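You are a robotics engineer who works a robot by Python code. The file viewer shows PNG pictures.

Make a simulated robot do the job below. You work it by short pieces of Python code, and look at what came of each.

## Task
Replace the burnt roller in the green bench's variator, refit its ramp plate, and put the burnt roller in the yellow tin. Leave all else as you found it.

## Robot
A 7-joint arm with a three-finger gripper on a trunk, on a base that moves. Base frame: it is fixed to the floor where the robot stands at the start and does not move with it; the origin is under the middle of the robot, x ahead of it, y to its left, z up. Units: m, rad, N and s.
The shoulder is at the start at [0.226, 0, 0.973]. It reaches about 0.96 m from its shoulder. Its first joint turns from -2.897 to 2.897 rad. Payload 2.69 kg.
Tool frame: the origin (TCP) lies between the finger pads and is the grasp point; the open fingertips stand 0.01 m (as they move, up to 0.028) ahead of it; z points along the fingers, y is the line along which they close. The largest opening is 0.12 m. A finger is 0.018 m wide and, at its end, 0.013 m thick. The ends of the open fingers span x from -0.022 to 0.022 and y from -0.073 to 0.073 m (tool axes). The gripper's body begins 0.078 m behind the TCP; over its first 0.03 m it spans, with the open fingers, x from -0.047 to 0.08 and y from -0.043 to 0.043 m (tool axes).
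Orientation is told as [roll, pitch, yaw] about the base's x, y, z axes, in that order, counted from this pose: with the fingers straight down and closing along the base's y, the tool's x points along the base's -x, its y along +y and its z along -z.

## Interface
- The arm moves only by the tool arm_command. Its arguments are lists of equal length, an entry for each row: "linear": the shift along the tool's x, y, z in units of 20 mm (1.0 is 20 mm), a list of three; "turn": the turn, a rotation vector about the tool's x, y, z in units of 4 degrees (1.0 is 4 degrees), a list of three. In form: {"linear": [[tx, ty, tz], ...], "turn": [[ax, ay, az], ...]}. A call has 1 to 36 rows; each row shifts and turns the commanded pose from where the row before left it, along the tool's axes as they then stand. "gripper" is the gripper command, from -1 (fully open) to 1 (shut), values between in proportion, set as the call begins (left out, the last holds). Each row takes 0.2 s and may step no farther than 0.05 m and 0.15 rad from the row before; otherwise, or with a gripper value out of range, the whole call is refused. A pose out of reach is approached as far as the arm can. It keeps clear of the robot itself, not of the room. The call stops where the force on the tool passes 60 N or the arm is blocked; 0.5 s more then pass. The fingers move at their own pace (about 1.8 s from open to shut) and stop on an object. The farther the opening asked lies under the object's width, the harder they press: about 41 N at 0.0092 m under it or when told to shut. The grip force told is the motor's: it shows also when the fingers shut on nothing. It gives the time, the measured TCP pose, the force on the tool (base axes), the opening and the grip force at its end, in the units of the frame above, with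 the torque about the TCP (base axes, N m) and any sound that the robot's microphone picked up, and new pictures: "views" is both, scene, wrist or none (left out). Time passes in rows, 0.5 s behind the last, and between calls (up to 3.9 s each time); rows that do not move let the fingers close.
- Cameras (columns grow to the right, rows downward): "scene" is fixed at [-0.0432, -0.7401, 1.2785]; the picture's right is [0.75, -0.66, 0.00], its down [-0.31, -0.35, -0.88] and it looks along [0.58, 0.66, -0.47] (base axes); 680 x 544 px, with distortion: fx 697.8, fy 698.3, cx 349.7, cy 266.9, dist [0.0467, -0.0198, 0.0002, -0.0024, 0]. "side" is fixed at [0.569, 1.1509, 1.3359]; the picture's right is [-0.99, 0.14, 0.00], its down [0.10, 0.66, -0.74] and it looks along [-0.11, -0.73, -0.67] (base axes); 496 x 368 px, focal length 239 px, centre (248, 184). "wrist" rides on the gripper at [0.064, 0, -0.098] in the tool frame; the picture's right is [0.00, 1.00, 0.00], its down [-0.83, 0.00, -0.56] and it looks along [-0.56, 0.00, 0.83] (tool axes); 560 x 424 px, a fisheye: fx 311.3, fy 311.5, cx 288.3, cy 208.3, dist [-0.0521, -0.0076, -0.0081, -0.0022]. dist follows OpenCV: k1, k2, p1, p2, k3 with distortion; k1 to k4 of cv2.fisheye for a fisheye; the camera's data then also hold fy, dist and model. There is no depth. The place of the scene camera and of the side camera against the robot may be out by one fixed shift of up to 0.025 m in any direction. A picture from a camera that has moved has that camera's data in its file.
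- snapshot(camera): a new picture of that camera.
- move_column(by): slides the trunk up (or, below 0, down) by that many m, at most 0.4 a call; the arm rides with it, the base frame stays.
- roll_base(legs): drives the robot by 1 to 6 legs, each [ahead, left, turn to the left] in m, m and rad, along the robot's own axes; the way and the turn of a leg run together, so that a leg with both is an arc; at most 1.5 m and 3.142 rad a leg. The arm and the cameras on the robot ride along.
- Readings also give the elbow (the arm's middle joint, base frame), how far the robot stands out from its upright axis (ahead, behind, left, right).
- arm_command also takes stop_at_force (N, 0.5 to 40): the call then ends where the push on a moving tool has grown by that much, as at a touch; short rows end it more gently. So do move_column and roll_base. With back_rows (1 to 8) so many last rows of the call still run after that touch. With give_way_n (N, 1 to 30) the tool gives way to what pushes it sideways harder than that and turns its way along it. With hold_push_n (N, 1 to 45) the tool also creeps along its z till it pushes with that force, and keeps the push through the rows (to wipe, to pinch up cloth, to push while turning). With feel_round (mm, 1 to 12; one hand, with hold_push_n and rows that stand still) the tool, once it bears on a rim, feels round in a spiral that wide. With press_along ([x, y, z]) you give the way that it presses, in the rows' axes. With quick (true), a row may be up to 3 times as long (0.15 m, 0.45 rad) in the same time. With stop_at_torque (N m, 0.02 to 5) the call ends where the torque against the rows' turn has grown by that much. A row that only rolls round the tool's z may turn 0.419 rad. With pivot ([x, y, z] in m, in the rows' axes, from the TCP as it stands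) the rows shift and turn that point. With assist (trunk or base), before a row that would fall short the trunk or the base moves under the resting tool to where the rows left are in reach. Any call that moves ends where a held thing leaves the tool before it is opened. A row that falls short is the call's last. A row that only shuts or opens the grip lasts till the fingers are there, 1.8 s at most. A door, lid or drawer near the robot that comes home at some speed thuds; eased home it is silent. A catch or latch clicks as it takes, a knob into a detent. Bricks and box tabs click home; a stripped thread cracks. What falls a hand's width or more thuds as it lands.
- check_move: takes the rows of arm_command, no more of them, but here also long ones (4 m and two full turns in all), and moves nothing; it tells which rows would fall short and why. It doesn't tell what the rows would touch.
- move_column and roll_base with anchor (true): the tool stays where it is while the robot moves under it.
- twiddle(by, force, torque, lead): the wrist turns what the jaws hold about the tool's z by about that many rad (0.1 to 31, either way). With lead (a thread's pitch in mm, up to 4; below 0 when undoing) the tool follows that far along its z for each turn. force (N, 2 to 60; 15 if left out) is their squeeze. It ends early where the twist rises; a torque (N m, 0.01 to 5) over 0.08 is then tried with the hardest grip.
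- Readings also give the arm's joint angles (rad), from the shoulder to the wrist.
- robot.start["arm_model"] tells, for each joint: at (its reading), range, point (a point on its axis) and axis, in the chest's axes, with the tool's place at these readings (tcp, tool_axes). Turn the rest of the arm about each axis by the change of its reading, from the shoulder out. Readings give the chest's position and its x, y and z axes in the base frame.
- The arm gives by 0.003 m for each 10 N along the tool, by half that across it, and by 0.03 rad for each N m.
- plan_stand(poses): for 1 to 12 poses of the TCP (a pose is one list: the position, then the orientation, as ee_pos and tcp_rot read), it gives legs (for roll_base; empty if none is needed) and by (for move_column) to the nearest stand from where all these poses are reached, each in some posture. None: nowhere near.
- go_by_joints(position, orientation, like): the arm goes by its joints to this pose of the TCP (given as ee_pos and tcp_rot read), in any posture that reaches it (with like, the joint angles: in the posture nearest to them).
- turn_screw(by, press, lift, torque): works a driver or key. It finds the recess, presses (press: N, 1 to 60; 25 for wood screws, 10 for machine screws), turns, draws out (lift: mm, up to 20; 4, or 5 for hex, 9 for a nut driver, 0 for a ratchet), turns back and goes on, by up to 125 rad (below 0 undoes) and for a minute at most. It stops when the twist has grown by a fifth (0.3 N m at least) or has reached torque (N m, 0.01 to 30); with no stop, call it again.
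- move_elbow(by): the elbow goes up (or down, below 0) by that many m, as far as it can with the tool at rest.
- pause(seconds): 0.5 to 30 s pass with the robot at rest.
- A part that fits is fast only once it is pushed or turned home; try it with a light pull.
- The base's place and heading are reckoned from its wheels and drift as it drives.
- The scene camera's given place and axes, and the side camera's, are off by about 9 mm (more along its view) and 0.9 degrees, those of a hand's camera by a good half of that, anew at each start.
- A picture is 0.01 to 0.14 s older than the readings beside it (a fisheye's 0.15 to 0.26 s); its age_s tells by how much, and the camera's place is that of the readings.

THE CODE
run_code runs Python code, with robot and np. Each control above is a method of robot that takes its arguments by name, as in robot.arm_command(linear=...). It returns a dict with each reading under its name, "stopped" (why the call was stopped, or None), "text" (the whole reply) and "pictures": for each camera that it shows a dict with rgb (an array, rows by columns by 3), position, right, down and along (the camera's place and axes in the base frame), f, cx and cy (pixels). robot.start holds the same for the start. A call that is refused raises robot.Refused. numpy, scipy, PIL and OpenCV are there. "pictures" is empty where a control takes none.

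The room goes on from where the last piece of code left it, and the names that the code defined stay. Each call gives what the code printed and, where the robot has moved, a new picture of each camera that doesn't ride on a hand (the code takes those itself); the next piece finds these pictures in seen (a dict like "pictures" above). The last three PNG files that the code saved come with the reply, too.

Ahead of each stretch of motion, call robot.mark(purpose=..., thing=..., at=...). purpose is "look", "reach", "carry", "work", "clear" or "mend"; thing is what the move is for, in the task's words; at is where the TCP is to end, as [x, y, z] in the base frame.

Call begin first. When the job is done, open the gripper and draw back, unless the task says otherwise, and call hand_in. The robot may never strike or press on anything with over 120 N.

Request:
begin()

```text
The code runs in /workdir/runs/start0.
time: 0.0
ee_pos: [0.4334, -0.2435, 1.0499]
tcp_rot: [0.001, 0.0, -0.002]
wrist_force: [-0.4, -0.9, -0.4]
torque: [0.0, 0.0, -0.01]
gripper_width: 0.12
finger_force: 0.0
joint angles: [-0.311, 1.997, 0.901, 2.004, 0.862, 1.916, 1.171]
elbow: [0.5378, 0.0691, 1.1455]
trunk travel left (down, up): [-0.55, 0.063]
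robot x, y, heading: [0.001, -0.0018, 0.002]
stands out: [0.614, 0.306, 0.306, 0.325]
chest position: [0.1265, 0.0019, 0.9723]
chest axes: [[1.0, 0.0, 0.0], [0.0, 1.0, 0.0], [0.0, 0.0, 1.0]]
at 0 s; pictures: scene, side
```

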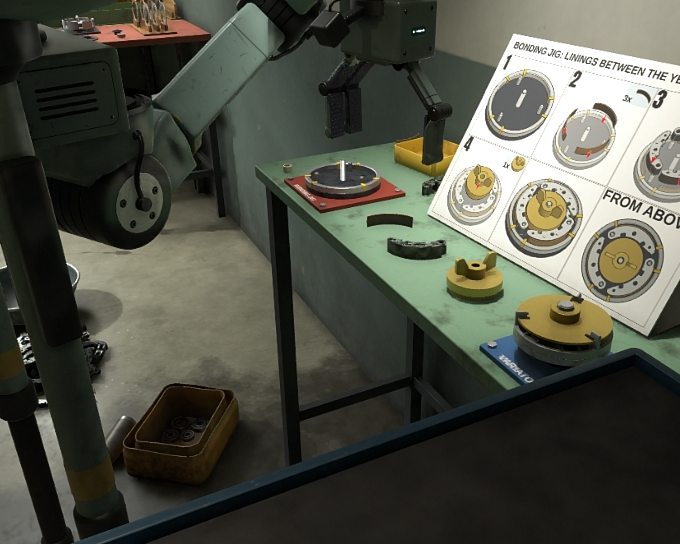

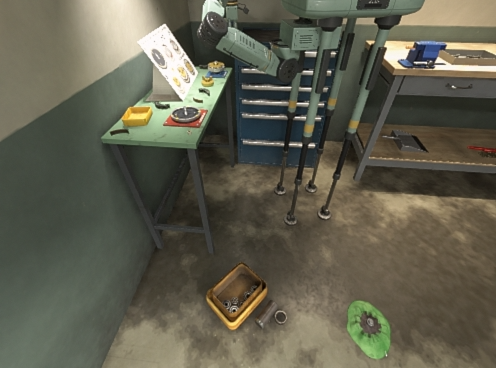

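```python
from PIL import Image
import cv2
s=robot.start
print({k:v for k,v in s.items() if k not in('pictures','text')})
for k,p in s['pictures'].items():
    print(k,{a:b for a,b in p.items() if a!='rgb'})
w=robot.snapshot(camera='wrist')
print(w['text'])
p=w['pictures']['wrist'];print({a:b for a,b in p.items() if a!='rgb'})
def save(rgb,name,box=None,sc=2):
    im=Image.fromarray(rgb)
    if box: im=im.crop(box)
    im=im.resize((int(im.width*sc),int(im.height*sc)),Image.LANCZOS); im.save(name)
save(p['rgb'],'w.png')
save(s['pictures']['scene']['rgb'],'s.png',(380,200,680,420),4)
save(s['pictures']['side']['rgb'],'d.png',(90,0,290,170),6)
```

```text
{'stopped': None, 'time': 0.0, 'ee_pos': [0.4334, -0.2435, 1.0499], 'tcp_rot': [0.001, 0.0, -0.002], 'wrist_force': [-0.4, -0.9, -0.4], 'torque': [0.0, 0.0, -0.01], 'gripper_width': 0.12, 'finger_force': 0.0, 'joint angles': [-0.311, 1.997, 0.901, 2.004, 0.862, 1.916, 1.171], 'elbow': [0.5378, 0.0691, 1.1455], 'trunk travel left (down, up)': [-0.55, 0.063], 'robot x, y, heading': [0.001, -0.0018, 0.002], 'stands out': [0.614, 0.306, 0.306, 0.325], 'chest position': [0.1265, 0.0019, 0.9723], 'chest axes': [[1.0, 0.0, 0.0], [0.0, 1.0, 0.0], [0.0, 0.0, 1.0]], 'arm_model': {'at': [-0.31137, 1.99648, 0.90129, 2.00381, 0.86219, 1.91707, 1.17059], 'range': [[-2.86234, 2.86234], [-1.15192, 2.16421], [-2.56563, 2.56563], [0.03491, 2.56563], [-2.86234, 2.86234], [-2.00713, 2.00713], [-3.00197, 3.00197]], 'point': [[0.1, 0.0, 0.1], [0.1, 0.0, 0.0], [0.1936, 0.0301, 0.0446], [0.412, 0.0714, 0.1686], [0.3974, -0.0317, 0.2293], [0.3075, -0.2436, 0.3125], [0.3075, -0.2437, 0.2425]], 'axis': [[0.0, 0.0, -1.0], [0.3064, -0.9519, 0.0], [0.8669, 0.279, 0.413], [0.4984, -0.4916, -0.7141], [-0.3671, -0.8659, 0.3398], [0.9207, -0.3904, -0.0001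], [-0.0002, -0.0004, -1.0]], 'slides': [False, False, False, False, False, False, False], 'tcp': [0.3075, -0.2437, 0.0771], 'tool_axes': [[-1.0, 0.0008, 0.0002], [0.0008, 1.0, -0.0004], [-0.0002, -0.0004, -1.0]]}}
scene {'position': array([-0.0432, -0.7401,  1.2785]), 'right': array([ 0.7501, -0.6613,  0.    ]), 'down': array([-0.3108, -0.3525, -0.8827]), 'along': array([ 0.5838,  0.6621, -0.4699]), 'f': 697.8, 'cx': 349.7, 'cy': 266.9, 'fy': 698.3, 'dist': array([ 0.0467, -0.0198,  0.0002, -0.0024,  0.    ]), 'model': 'radial', 'age_s': 0.027}
wrist {'position': array([ 0.3696, -0.2435,  1.1476]), 'right': array([-0.0038,  1.    , -0.0013]), 'down': array([0.8309, 0.0039, 0.5565]), 'along': array([ 0.5565,  0.001 , -0.8309]), 'f': 311.3, 'cx': 288.3, 'cy': 208.3, 'fy': 311.5, 'dist': array([-0.0521, -0.0076, -0.0081, -0.0022]), 'model': 'fisheye', 'age_s': 0.223}
side {'position': array([0.569 , 1.1509, 1.3359]), 'right': array([-0.9898,  0.1425,  0.    ]), 'down': array([ 0.0957,  0.6646, -0.7411]), 'along': array([-0.1056, -0.7335, -0.6714]), 'f': 238.6, 'cx': 248.0, 'cy': 184.0, 'age_s': 0.039}
taken
{'position': array([ 0.3696, -0.2435,  1.1476]), 'right': array([-0.0038,  1.    , -0.0013]), 'down': array([0.8309, 0.0039, 0.5565]), 'along': array([ 0.5565,  0.001 , -0.8309]), 'f': 311.3, 'cx': 288.3, 'cy': 208.3, 'fy': 311.5, 'dist': array([-0.0521, -0.0076, -0.0081, -0.0022]), 'model': 'fisheye', 'age_s': 0.223}
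at 0 s; pictures: w.png, s.png, d.png
```

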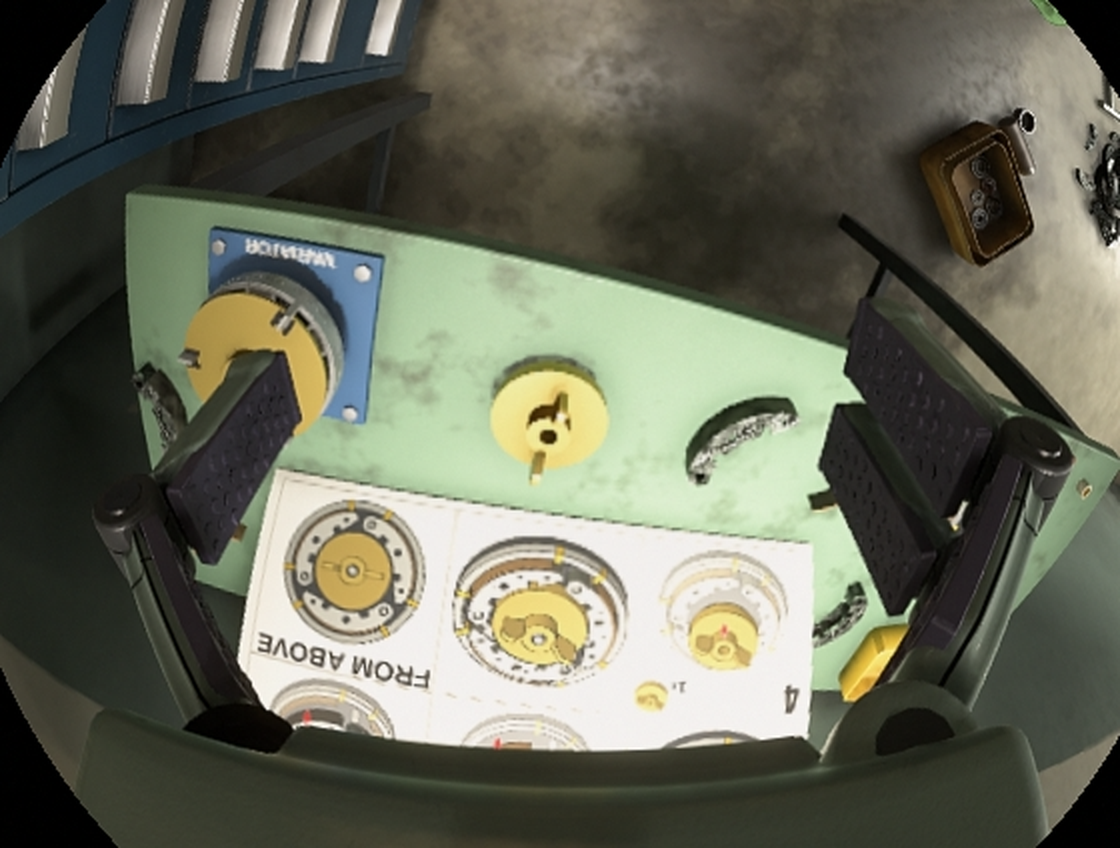

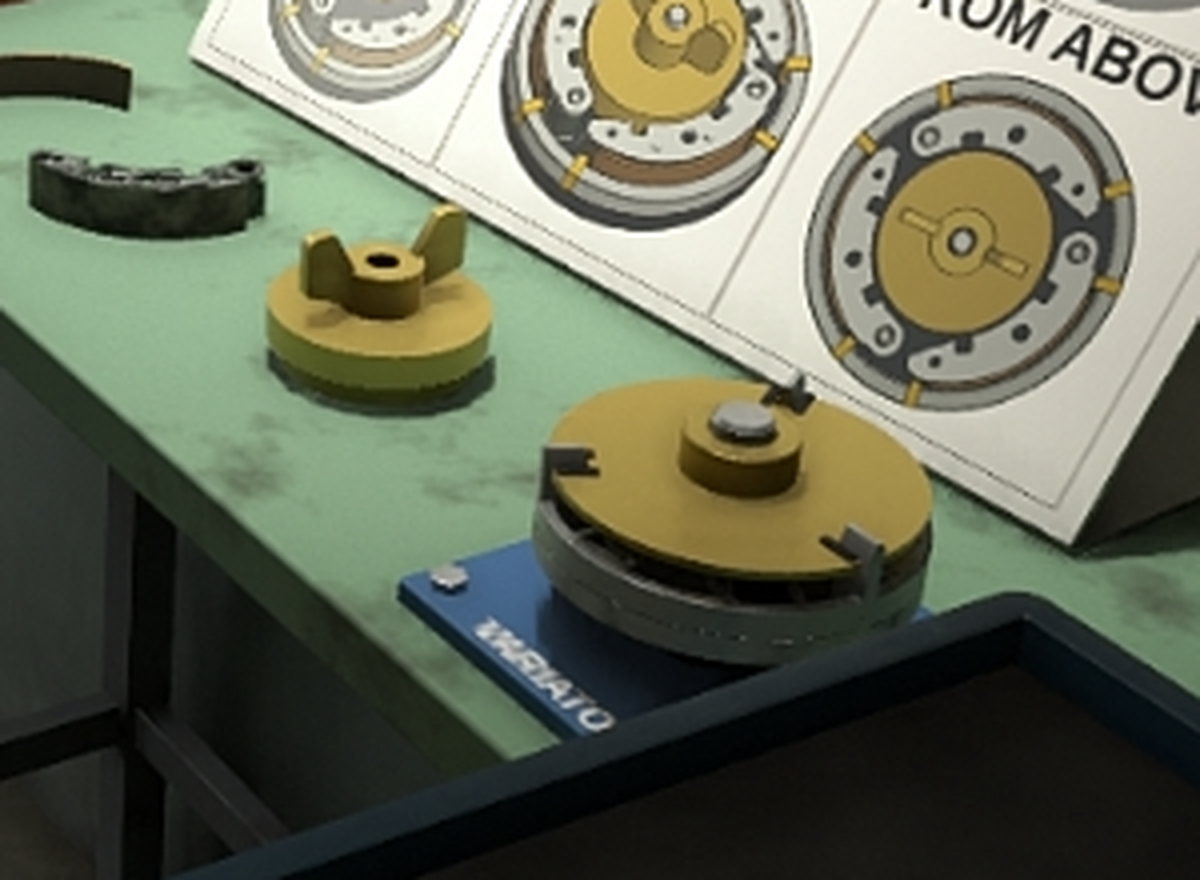

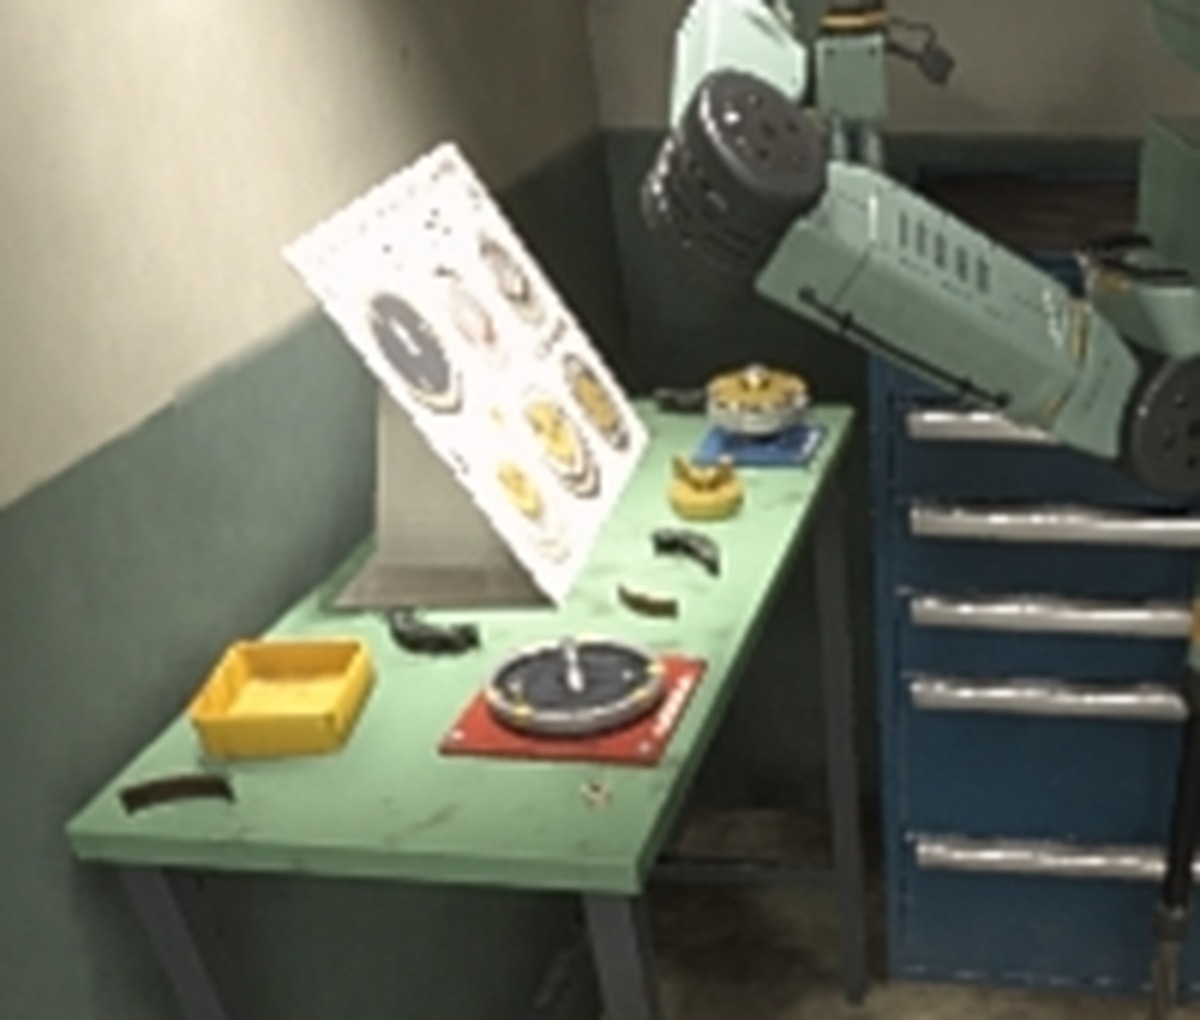

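```python
from scipy.spatial.transform import Rotation as Rot
from scipy.optimize import least_squares
def Kof(p): return np.array([[p['f'],0,p['cx']],[0,p.get('fy',p['f']),p['cy']],[0,0,1.]])
def Rc(p): return np.array([p['right'],p['down'],p['along']],float)
def ray(p,u,v):
    pt=np.array([[[u,v]]],float)
    if p.get('model')=='fisheye': n=cv2.fisheye.undistortPoints(pt,Kof(p),np.array(p['dist'],float))[0,0]
    elif 'dist' in p: n=cv2.undistortPoints(pt,Kof(p),np.array(p['dist'],float))[0,0]
    else: n=np.array([(u-p['cx'])/p['f'],(v-p['cy'])/p['f']])
    d=Rc(p).T@np.array([n[0],n[1],1]); return np.array(p['position'],float),d/np.linalg.norm(d)
def proj(p,X):
    X=np.atleast_2d(np.array(X,float)); c=(X-p['position'])@Rc(p).T
    if p.get('model')=='fisheye':
        r=np.hypot(c[:,0],c[:,1]); th=np.arctan2(r,c[:,2]); k=p['dist']
        td=th*(1+k[0]*th**2+k[1]*th**4+k[2]*th**6+k[3]*th**8)
        r=np.maximum(r,1e-12)
        return np.stack([p['f']*td*c[:,0]/r+p['cx'],p['fy']*td*c[:,1]/r+p['cy']],1)
    return cv2.projectPoints(c,np.zeros(3),np.zeros(3),Kof(p),np.array(p.get('dist',np.zeros(5)),float))[0][:,0]
def onz(p,u,v,z):
    o,d=ray(p,u,v); return o+d*(z-o[2])/d[2]
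def tri(obs):
    A=np.zeros((3,3));b=np.zeros(3);R=[]
    for p,u,v in obs:
        o,d=ray(p,u,v);M=np.eye(3)-np.outer(d,d);A+=M;b+=M@o;R.append((M,o))
    X=np.linalg.solve(A,b); return X,[round(float(np.linalg.norm(M@(X-o))),4) for M,o in R]
np.set_printoptions(precision=4,suppress=True)
S0=s['pictures']['scene'];D0=s['pictures']['side'];W0=w['pictures']['wrist']
print('wingnut top',tri([(S0,380+381/4-.4,200+261/4-.4),(W0,548/2,436/2),(D0,90+703/6,467/6)]))
print('wingnut top',tri([(S0,380+381/4-.4,200+261/4-.4),(W0,548/2,436/2)]))
print('bolt',tri([(S0,380+449/4-.4,200+576/4-.4),(W0,362/2,272/2)]))
print('roller',tri([(S0,288,167),(W0,542,244),(D0,189,132)]))
print('corner',tri([(S0,256,166),(D0,90+641/6,862/6)]))
print('varitop',tri([(S0,380+743/4,200+417/4),(D0,90+757/6,370/6)]))
print('sheet corner',tri([(S0,380+1070/4,200+545/4),(W0,277/2,469/2)]))
print('sheet corner',tri([(S0,380+188/4,200+53/4),(W0,812/2,545/2)]))
save(S0['rgb'],'s.png',(240,110,480,270),5)
save(W0['rgb'],'w.png',(50,80,220,300),5)
save(W0['rgb'],'w2.png',(400,170,560,370),5)
```

```text
wingnut top (array([ 0.5866, -0.2623,  0.8687]), [0.0008, 0.0144, 0.0138])
wingnut top (array([ 0.5778, -0.2626,  0.8678]), [0.0073, 0.0073])
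bolt (array([ 0.486 , -0.3644,  0.8439]), [0.0072, 0.0072])
roller (array([0.678 , 0.256 , 0.8325]), [0.0049, 0.0126, 0.0079])
corner (array([0.6561, 0.3242, 0.8224]), [0.0023, 0.0023])
varitop (array([ 0.5333, -0.4261,  0.9114]), [0.0051, 0.0051])
sheet corner (array([ 0.6363, -0.4647,  0.8342]), [0.0091, 0.0091])
sheet corner (array([ 0.7034, -0.0655,  0.8371]), [0.0077, 0.0077])
at 0 s; pictures: s.png, w.png, w2.png
```

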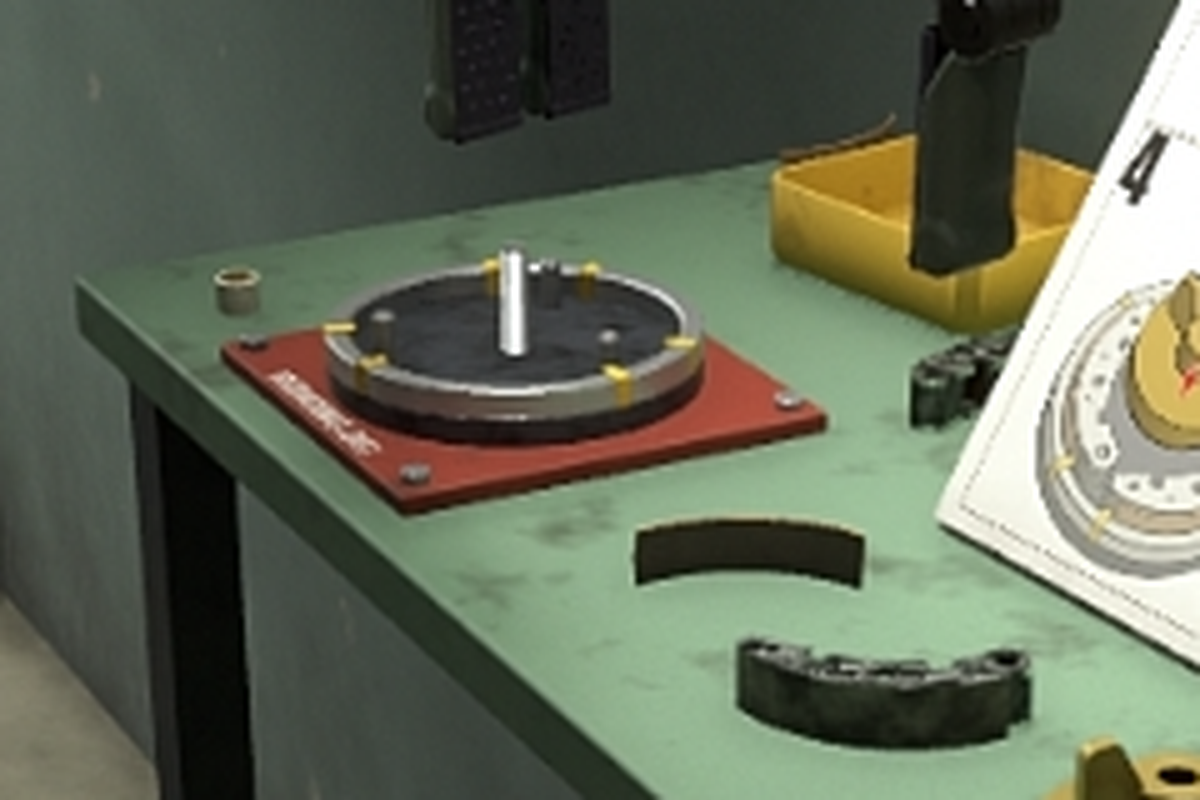

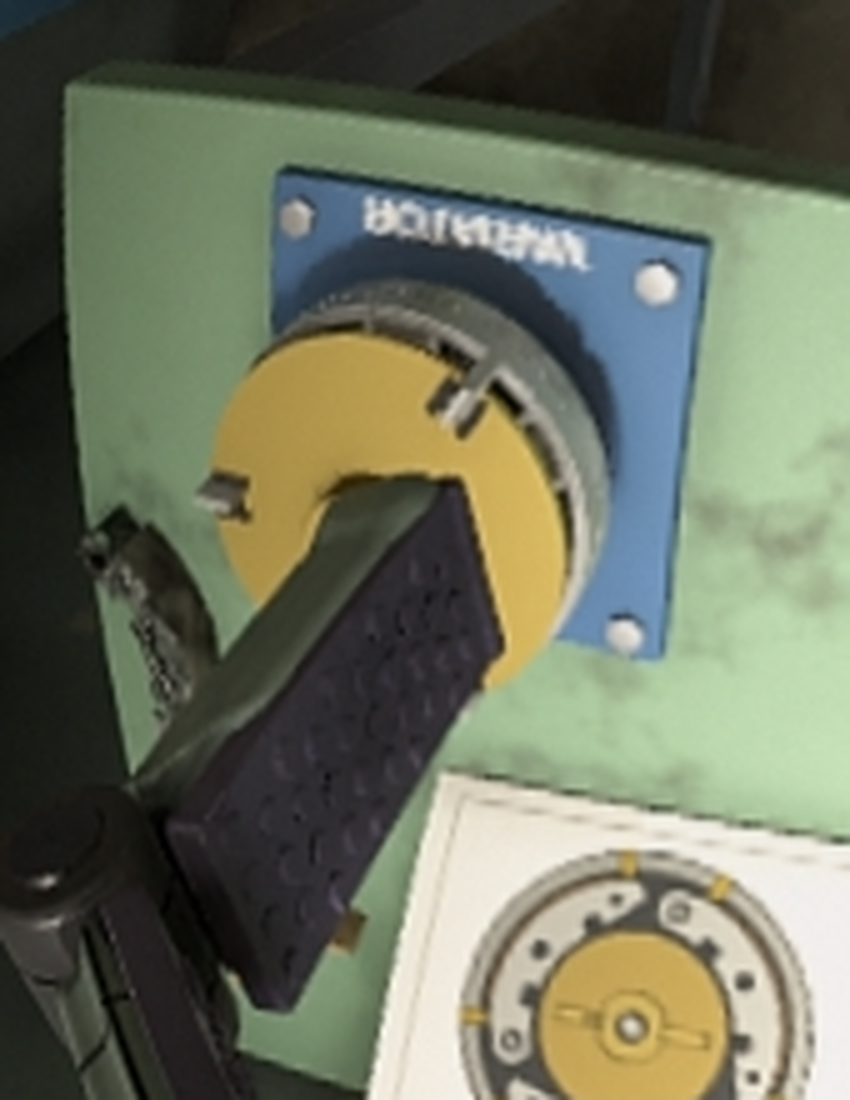

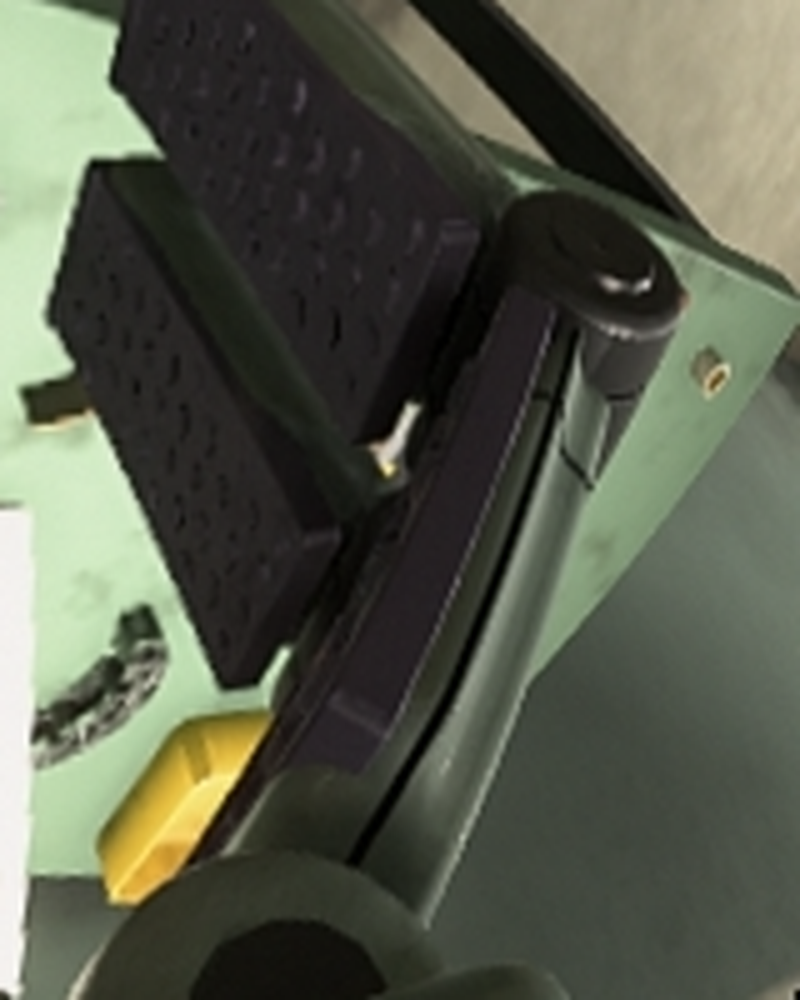

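```python
def ortho(p,z,x0,x1,y0,y1,res,grid=0.05,lab=True):
    # image: up = +x, left = +y
    xs=np.arange(x1,x0,-res); ys=np.arange(y1,y0,-res)
    X,Y=np.meshgrid(xs,ys,indexing='ij')
    uv=proj(p,np.stack([X.ravel(),Y.ravel(),np.full(X.size,z)],1)).reshape(X.shape+(2,)).astype(np.float32)
    im=cv2.remap(p['rgb'],uv[...,0],uv[...,1],cv2.INTER_CUBIC)
    if grid:
        ov=im.copy()
        for x in np.arange(np.ceil(x0/grid)*grid,x1,grid):
            r=int(round((x1-x)/res)); cv2.line(ov,(0,r),(im.shape[1],r),(255,0,0),1); cv2.putText(im,'%.3f'%x,(2,r-2),0,0.4,(255,0,255),1);cv2.putText(ov,'%.3f'%x,(2,r-2),0,0.4,(255,0,255),1)
        for y in np.arange(np.ceil(y0/grid)*grid,y1,grid):
            c=int(round((y1-y)/res)); cv2.line(ov,(c,0),(c,im.shape[0]),(255,0,0),1); cv2.putText(im,'%.3f'%y,(c+2,12),0,0.4,(255,0,255),1);cv2.putText(ov,'%.3f'%y,(c+2,12),0,0.4,(255,0,255),1)
        im=cv2.addWeighted(im,0.65,ov,0.35,0)
    return im
Image.fromarray(ortho(W0,0.83,0.3,1.05,-0.7,0.45,0.001)).save('a.png')
Image.fromarray(ortho(S0,0.83,0.3,1.05,-0.7,0.45,0.001)).save('b.png')
Image.fromarray(ortho(D0,0.83,0.3,1.05,-0.7,0.45,0.001)).save('c.png')
print('sheet top',tri([(S0,513,34),(D0,90+284/6,252/6)]))
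print('cab corner',tri([(S0,636,349),(D0,90+865/6,335/6)]))
```

```text
sheet top (array([ 0.8726, -0.0774,  1.0947]), [0.0045, 0.0045])
cab corner (array([ 0.4302, -0.5346,  0.9348]), [0.0223, 0.0223])
at 0 s; pictures: a.png, b.png, c.png
```

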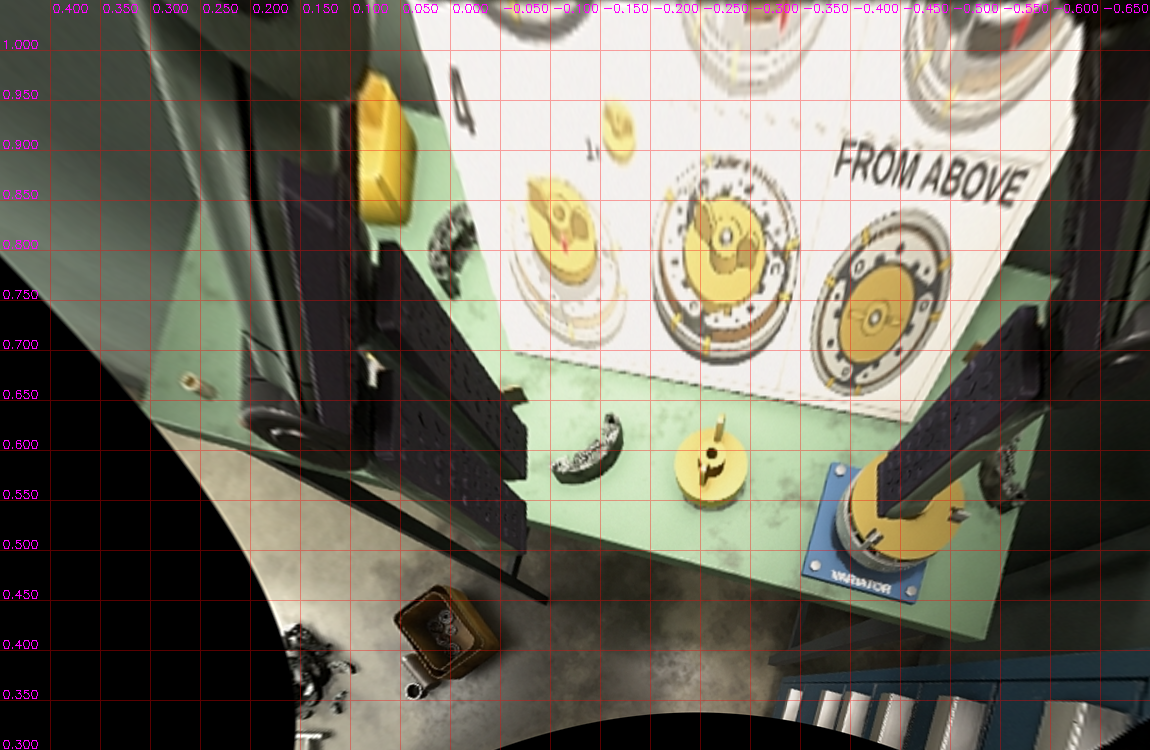

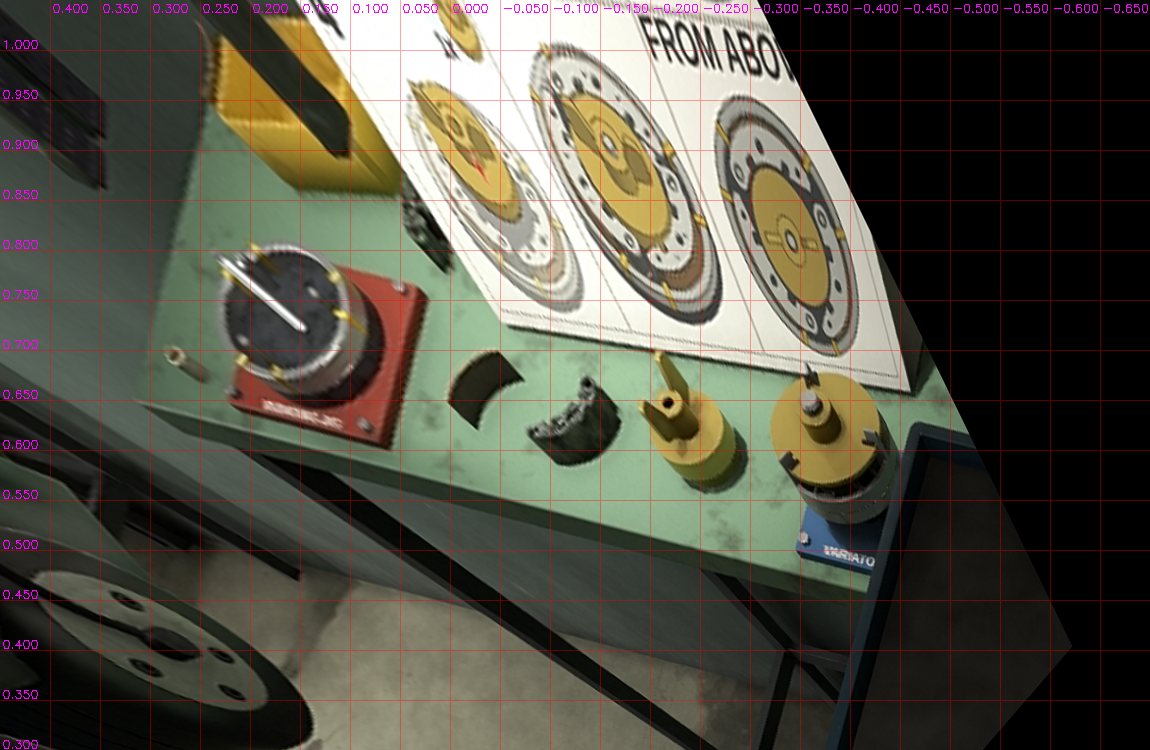

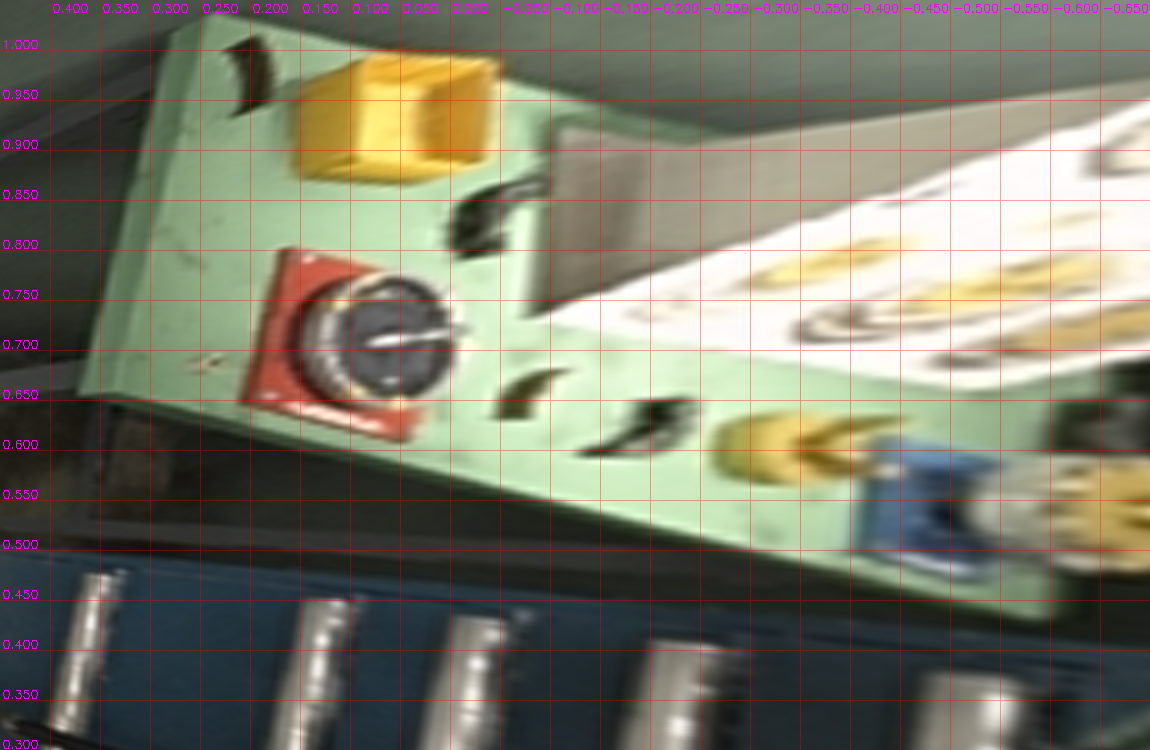

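```python
R0=np.diag([-1.,1,-1])
def RofRPY(rpy): return Rot.from_euler('xyz',rpy).as_matrix()@R0
def RPYofR(R): return Rot.from_matrix(R@R0.T).as_euler('xyz')
def Ryaw(y): return RofRPY([0,0,y])
last=dict(s); LOG=[]
def cur(): return np.array(last['ee_pos']),RofRPY(last['tcp_rot'])
def grip(wd): return float(np.clip(1-2*wd/0.12,-1,1))
def rows_from(poses,start=None):
    p,R=start or cur(); L=[];T=[]
    for q,Q in poses:
        L.append((R.T@(np.array(q)-p)/0.02).tolist()); T.append((Rot.from_matrix(R.T@Q).as_rotvec()/np.radians(4)).tolist()); p,R=np.array(q),Q
    return L,T
def path(wps,step=0.035,astep=0.12,blend=0.03,start=None,nmin=2):
    # waypoints [(p,R)], rounded corners, eased ends
    p,R=start or cur(); P=[p]+[np.array(a,float) for a,b in wps]; Q=[R]+[b for a,b in wps]
    dp=[];dq=[]
    for i in range(len(P)-1):
        rv=Rot.from_matrix(Q[i].T@Q[i+1]).as_rotvec()
        n=max(1,int(round(max(np.linalg.norm(P[i+1]-P[i]),np.linalg.norm(rv)*step/astep)/0.0005)))
        for t in np.arange(n)/n: dp.append(P[i]+t*(P[i+1]-P[i])); dq.append(Q[i]@Rot.from_rotvec(rv*t).as_matrix())
    dp.append(P[-1]);dq.append(Q[-1]);dp=np.array(dp);dq=np.array(dq);N=len(dp)
    n=max(nmin,int(np.ceil((N-1)*0.0005/step+1.2)))
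    v=np.ones(n)
    if n>=4: v[0]=v[-1]=0.45; v[1]=v[-2]=0.9
    elif n==3: v[0]=v[-1]=0.6
    ts=np.cumsum(v)/v.sum(); out=[]
    for t in ts:
        i=int(round(t*(N-1))); h=min(int(blend/0.0005),i,N-1-i)
        U,_,Vt=np.linalg.svd(dq[i-h:i+h+1].mean(0)); out.append((dp[i-h:i+h+1].mean(0),U@Vt))
    return out
def show(r):
    print('pos',r['ee_pos'],'rot',r['tcp_rot'],'F',r['wrist_force'],'T',r['torque'],'w',r['gripper_width'],'ff',r['finger_force'],'stop',r['stopped'])
    print(' q',r['joint angles'],'elbow',r['elbow'],'chest',r['chest position'])
    ex={k:v for k,v in r.items() if k not in s and k!='text'}
    if ex: print(ex)
def run(poses,start=None,**kw):
    global last
    L,T=rows_from(poses,start)
    r=robot.arm_command(linear=L,turn=T,**kw); last=r; LOG.append({k:v for k,v in r.items() if k!='pictures'}); show(r); return r
def chk(poses,start=None):
    L,T=rows_from(poses,start); r=robot.check_move(linear=L,turn=T); print(len(L),r['text']); return r
WV={0:dict(W0,tp=np.array(s['ee_pos']),tR=RofRPY(s['tcp_rot']),w=0.12)}
SV={0:S0}
def snap(n=3):
    ps=[robot.snapshot(camera='wrist')['pictures']['wrist'] for i in range(n)]
    p=dict(ps[-1]); p['tp'],p['tR']=cur(); p['w']=last['gripper_width']
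    k=len(WV); WV[k]=p; SV[k]=robot.snapshot(camera='scene')['pictures']['scene']; print('view',k); return p
tgt=np.array([0.515,-0.42,1.0])
ps=path([(tgt,Ryaw(-0.25))]); chk(ps)
robot.mark(purpose='reach',thing='ramp plate',at=[0.52,-0.425,0.92])
r=run(ps,gripper=grip(0.07)); print(r['text'])
p=snap(1); save(p['rgb'],'w.png')
```

```text
7 every row is in reach
pos [0.515, -0.4209, 1.0002] rot [0.001, -0.003, -0.249] F [-0.7, -0.6, -0.3] T [-0.04, 0.0, -0.02] w 0.0702 ff 0.1 stop None
 q [0.147, 1.941, 1.262, 1.506, 1.204, 1.883, 1.623] elbow [0.5487, -0.0827, 1.1129] chest [0.1265, 0.0019, 0.9723]
{"joints allow a turn about the tool's z of": [1.396, -4.712]}
time: 1.9
ee_pos: [0.515, -0.4209, 1.0002]
tcp_rot: [0.001, -0.003, -0.249]
wrist_force: [-0.7, -0.6, -0.3]
torque: [-0.04, 0.0, -0.02]
gripper_width: 0.0702
finger_force: 0.1
joint angles: [0.147, 1.941, 1.262, 1.506, 1.204, 1.883, 1.623]
elbow: [0.5487, -0.0827, 1.1129]
joints allow a turn about the tool's z of: [1.396, -4.712]
trunk travel left (down, up): [-0.55, 0.063]
robot x, y, heading: [0.001, -0.0018, 0.002]
stands out: [0.618, 0.306, 0.306, 0.476]
chest position: [0.1265, 0.0019, 0.9723]
chest axes: [[1.0, 0.0, 0.0001], [0.0, 1.0, 0.0], [-0.0001, 0.0, 1.0]]
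view 1
at 2 s; pictures: scene, side, w.png
```

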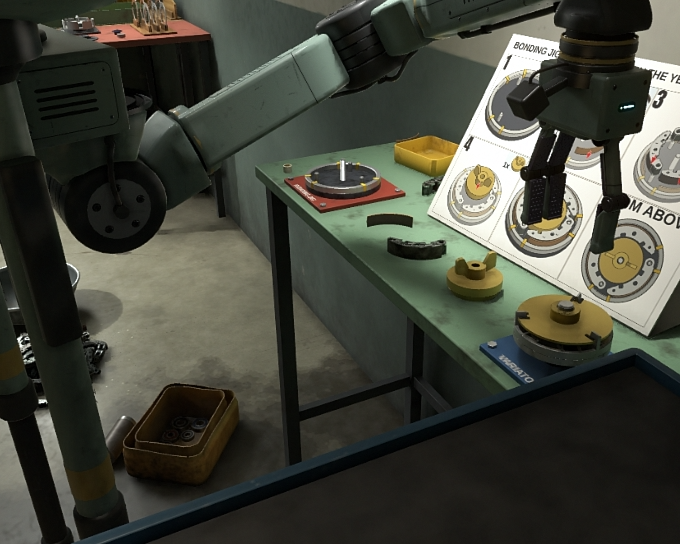

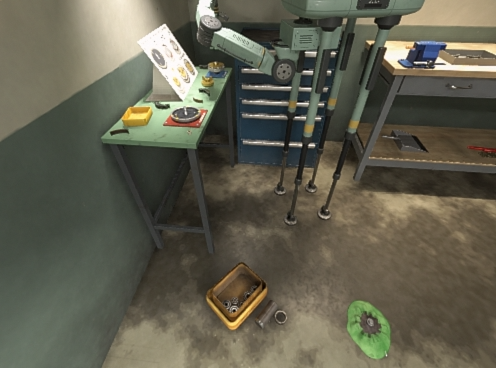

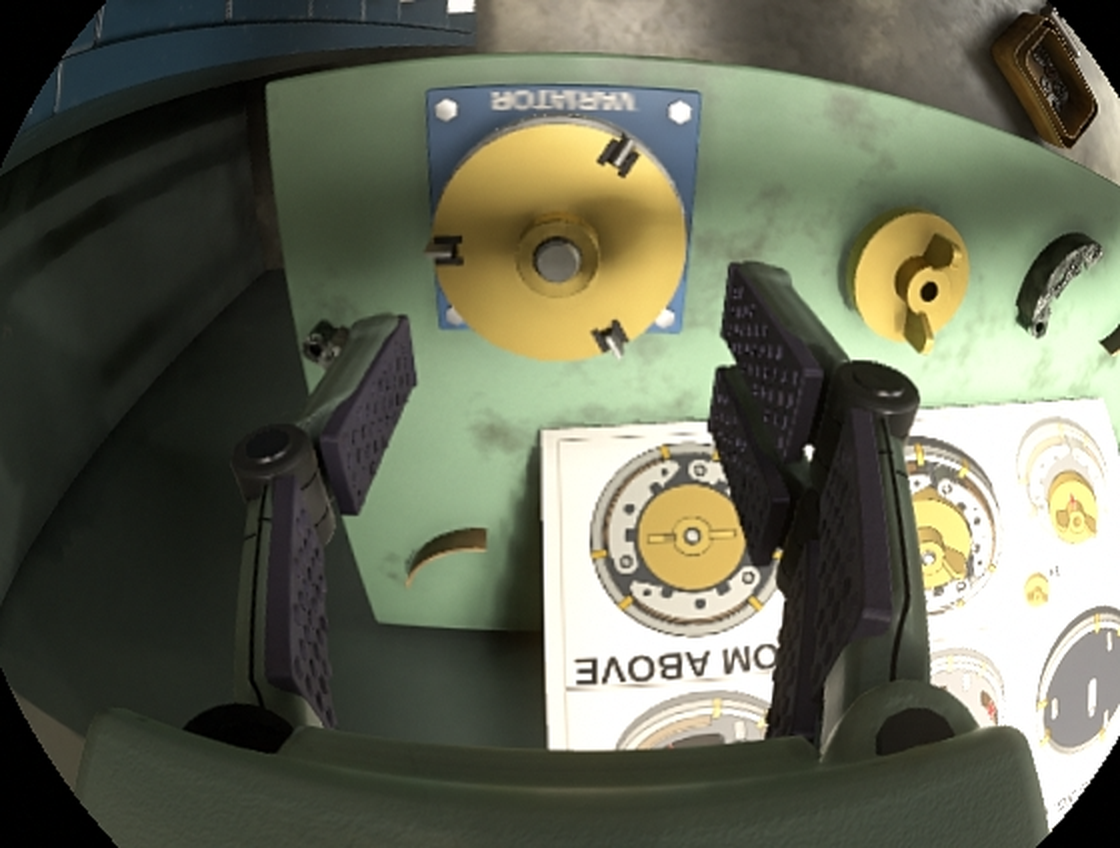

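```python
def zoom(rgb,box,sc,name=None,gamma=1.0,marks=None):
    x0,y0,x1,y1=box
    M=np.array([[sc,0,-x0*sc],[0,sc,-y0*sc]],float)   # pixel (X,Y) of the zoom = (x0+X/sc, y0+Y/sc)
    im=cv2.warpAffine(np.asarray(rgb,np.float32),M,(int((x1-x0)*sc),int((y1-y0)*sc)),flags=cv2.INTER_CUBIC)
    im=(255*(np.clip(im,0,255)/255)**gamma).astype(np.uint8)
    if marks is not None:
        for u,v in marks: cv2.circle(im,(int(round((u-x0)*sc)),int(round((v-y0)*sc))),1,(255,0,0),-1)
    if name: Image.fromarray(im).save(name)
    return im
def avg(cam,n=6):
    ps=[robot.snapshot(camera=cam)['pictures'][cam] for i in range(n)]
    p=dict(ps[-1]); p['rgb']=np.round(np.mean([q['rgb'] for q in ps],0)).astype(np.uint8); return p
WV[1]['rgb']=avg('wrist')['rgb']; SV[1]=avg('scene')
zoom(WV[1]['rgb'],(190,25,370,190),6,'a.png')
zoom(SV[1]['rgb'],(430,235,660,395),5,'b.png',0.8)
zoom(WV[1]['rgb'],(130,110,450,300),4,'c.png',0.6)
```

```text
at 2 s; pictures: a.png, b.png, c.png
```

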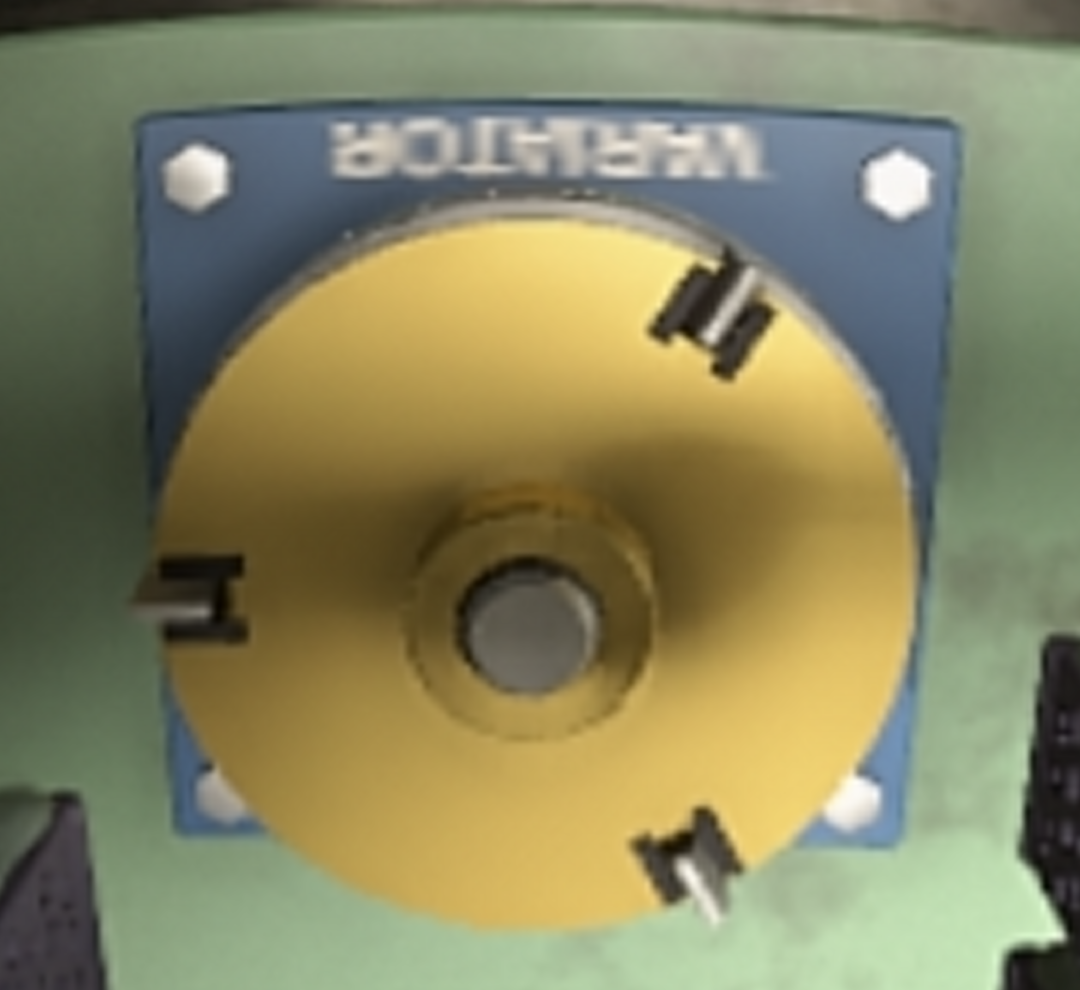

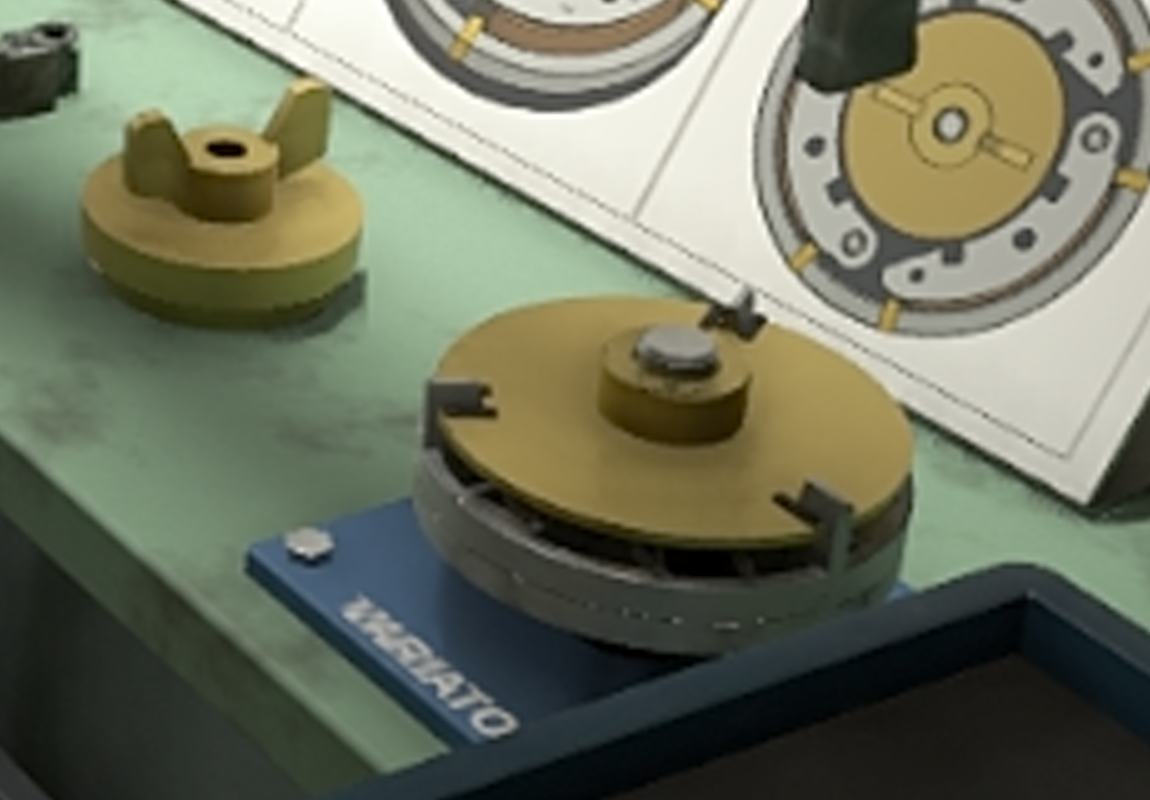

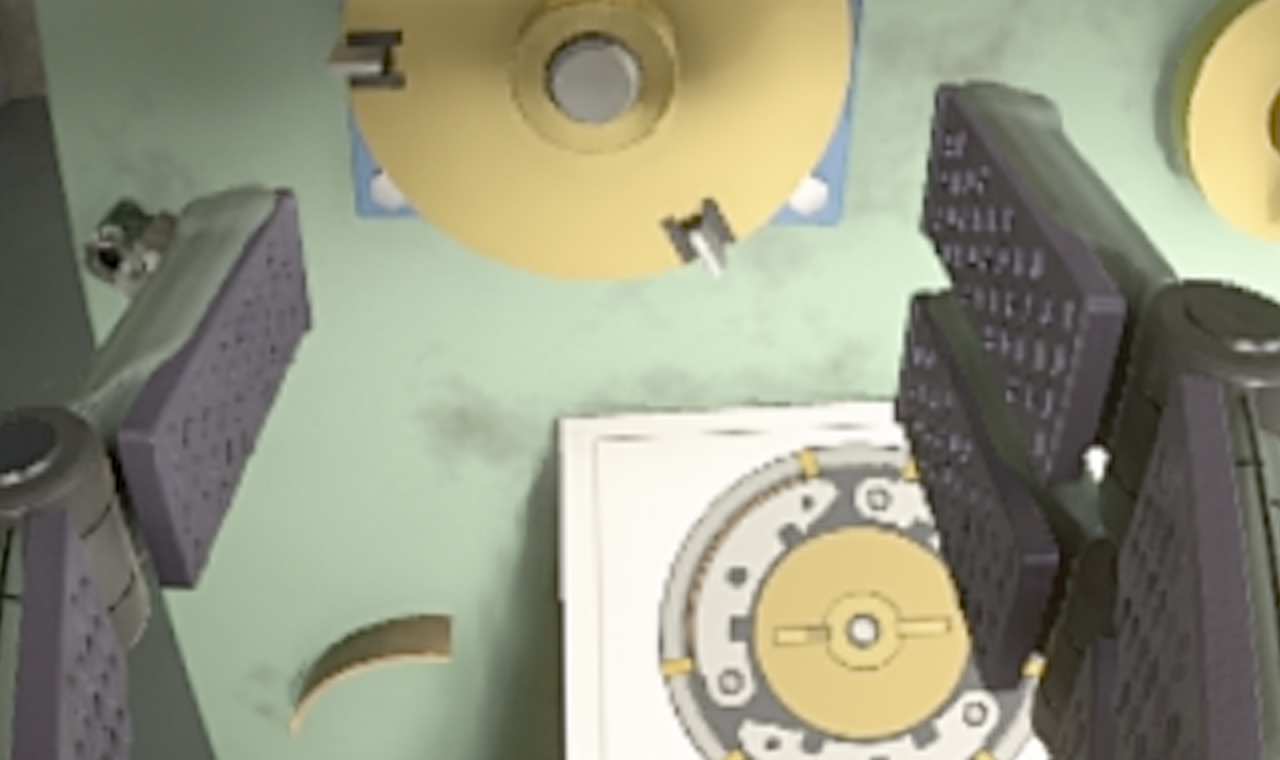

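```python
zoom(W0['rgb'],(60,100,310,340),5,'a.png',0.7)
zoom(W0['rgb'],(310,130,560,350),5,'b.png',0.7)
zoom(SV[1]['rgb'],(420,140,660,290),5,'c.png',0.6)
```

```text
at 2 s; pictures: a.png, b.png, c.png
```

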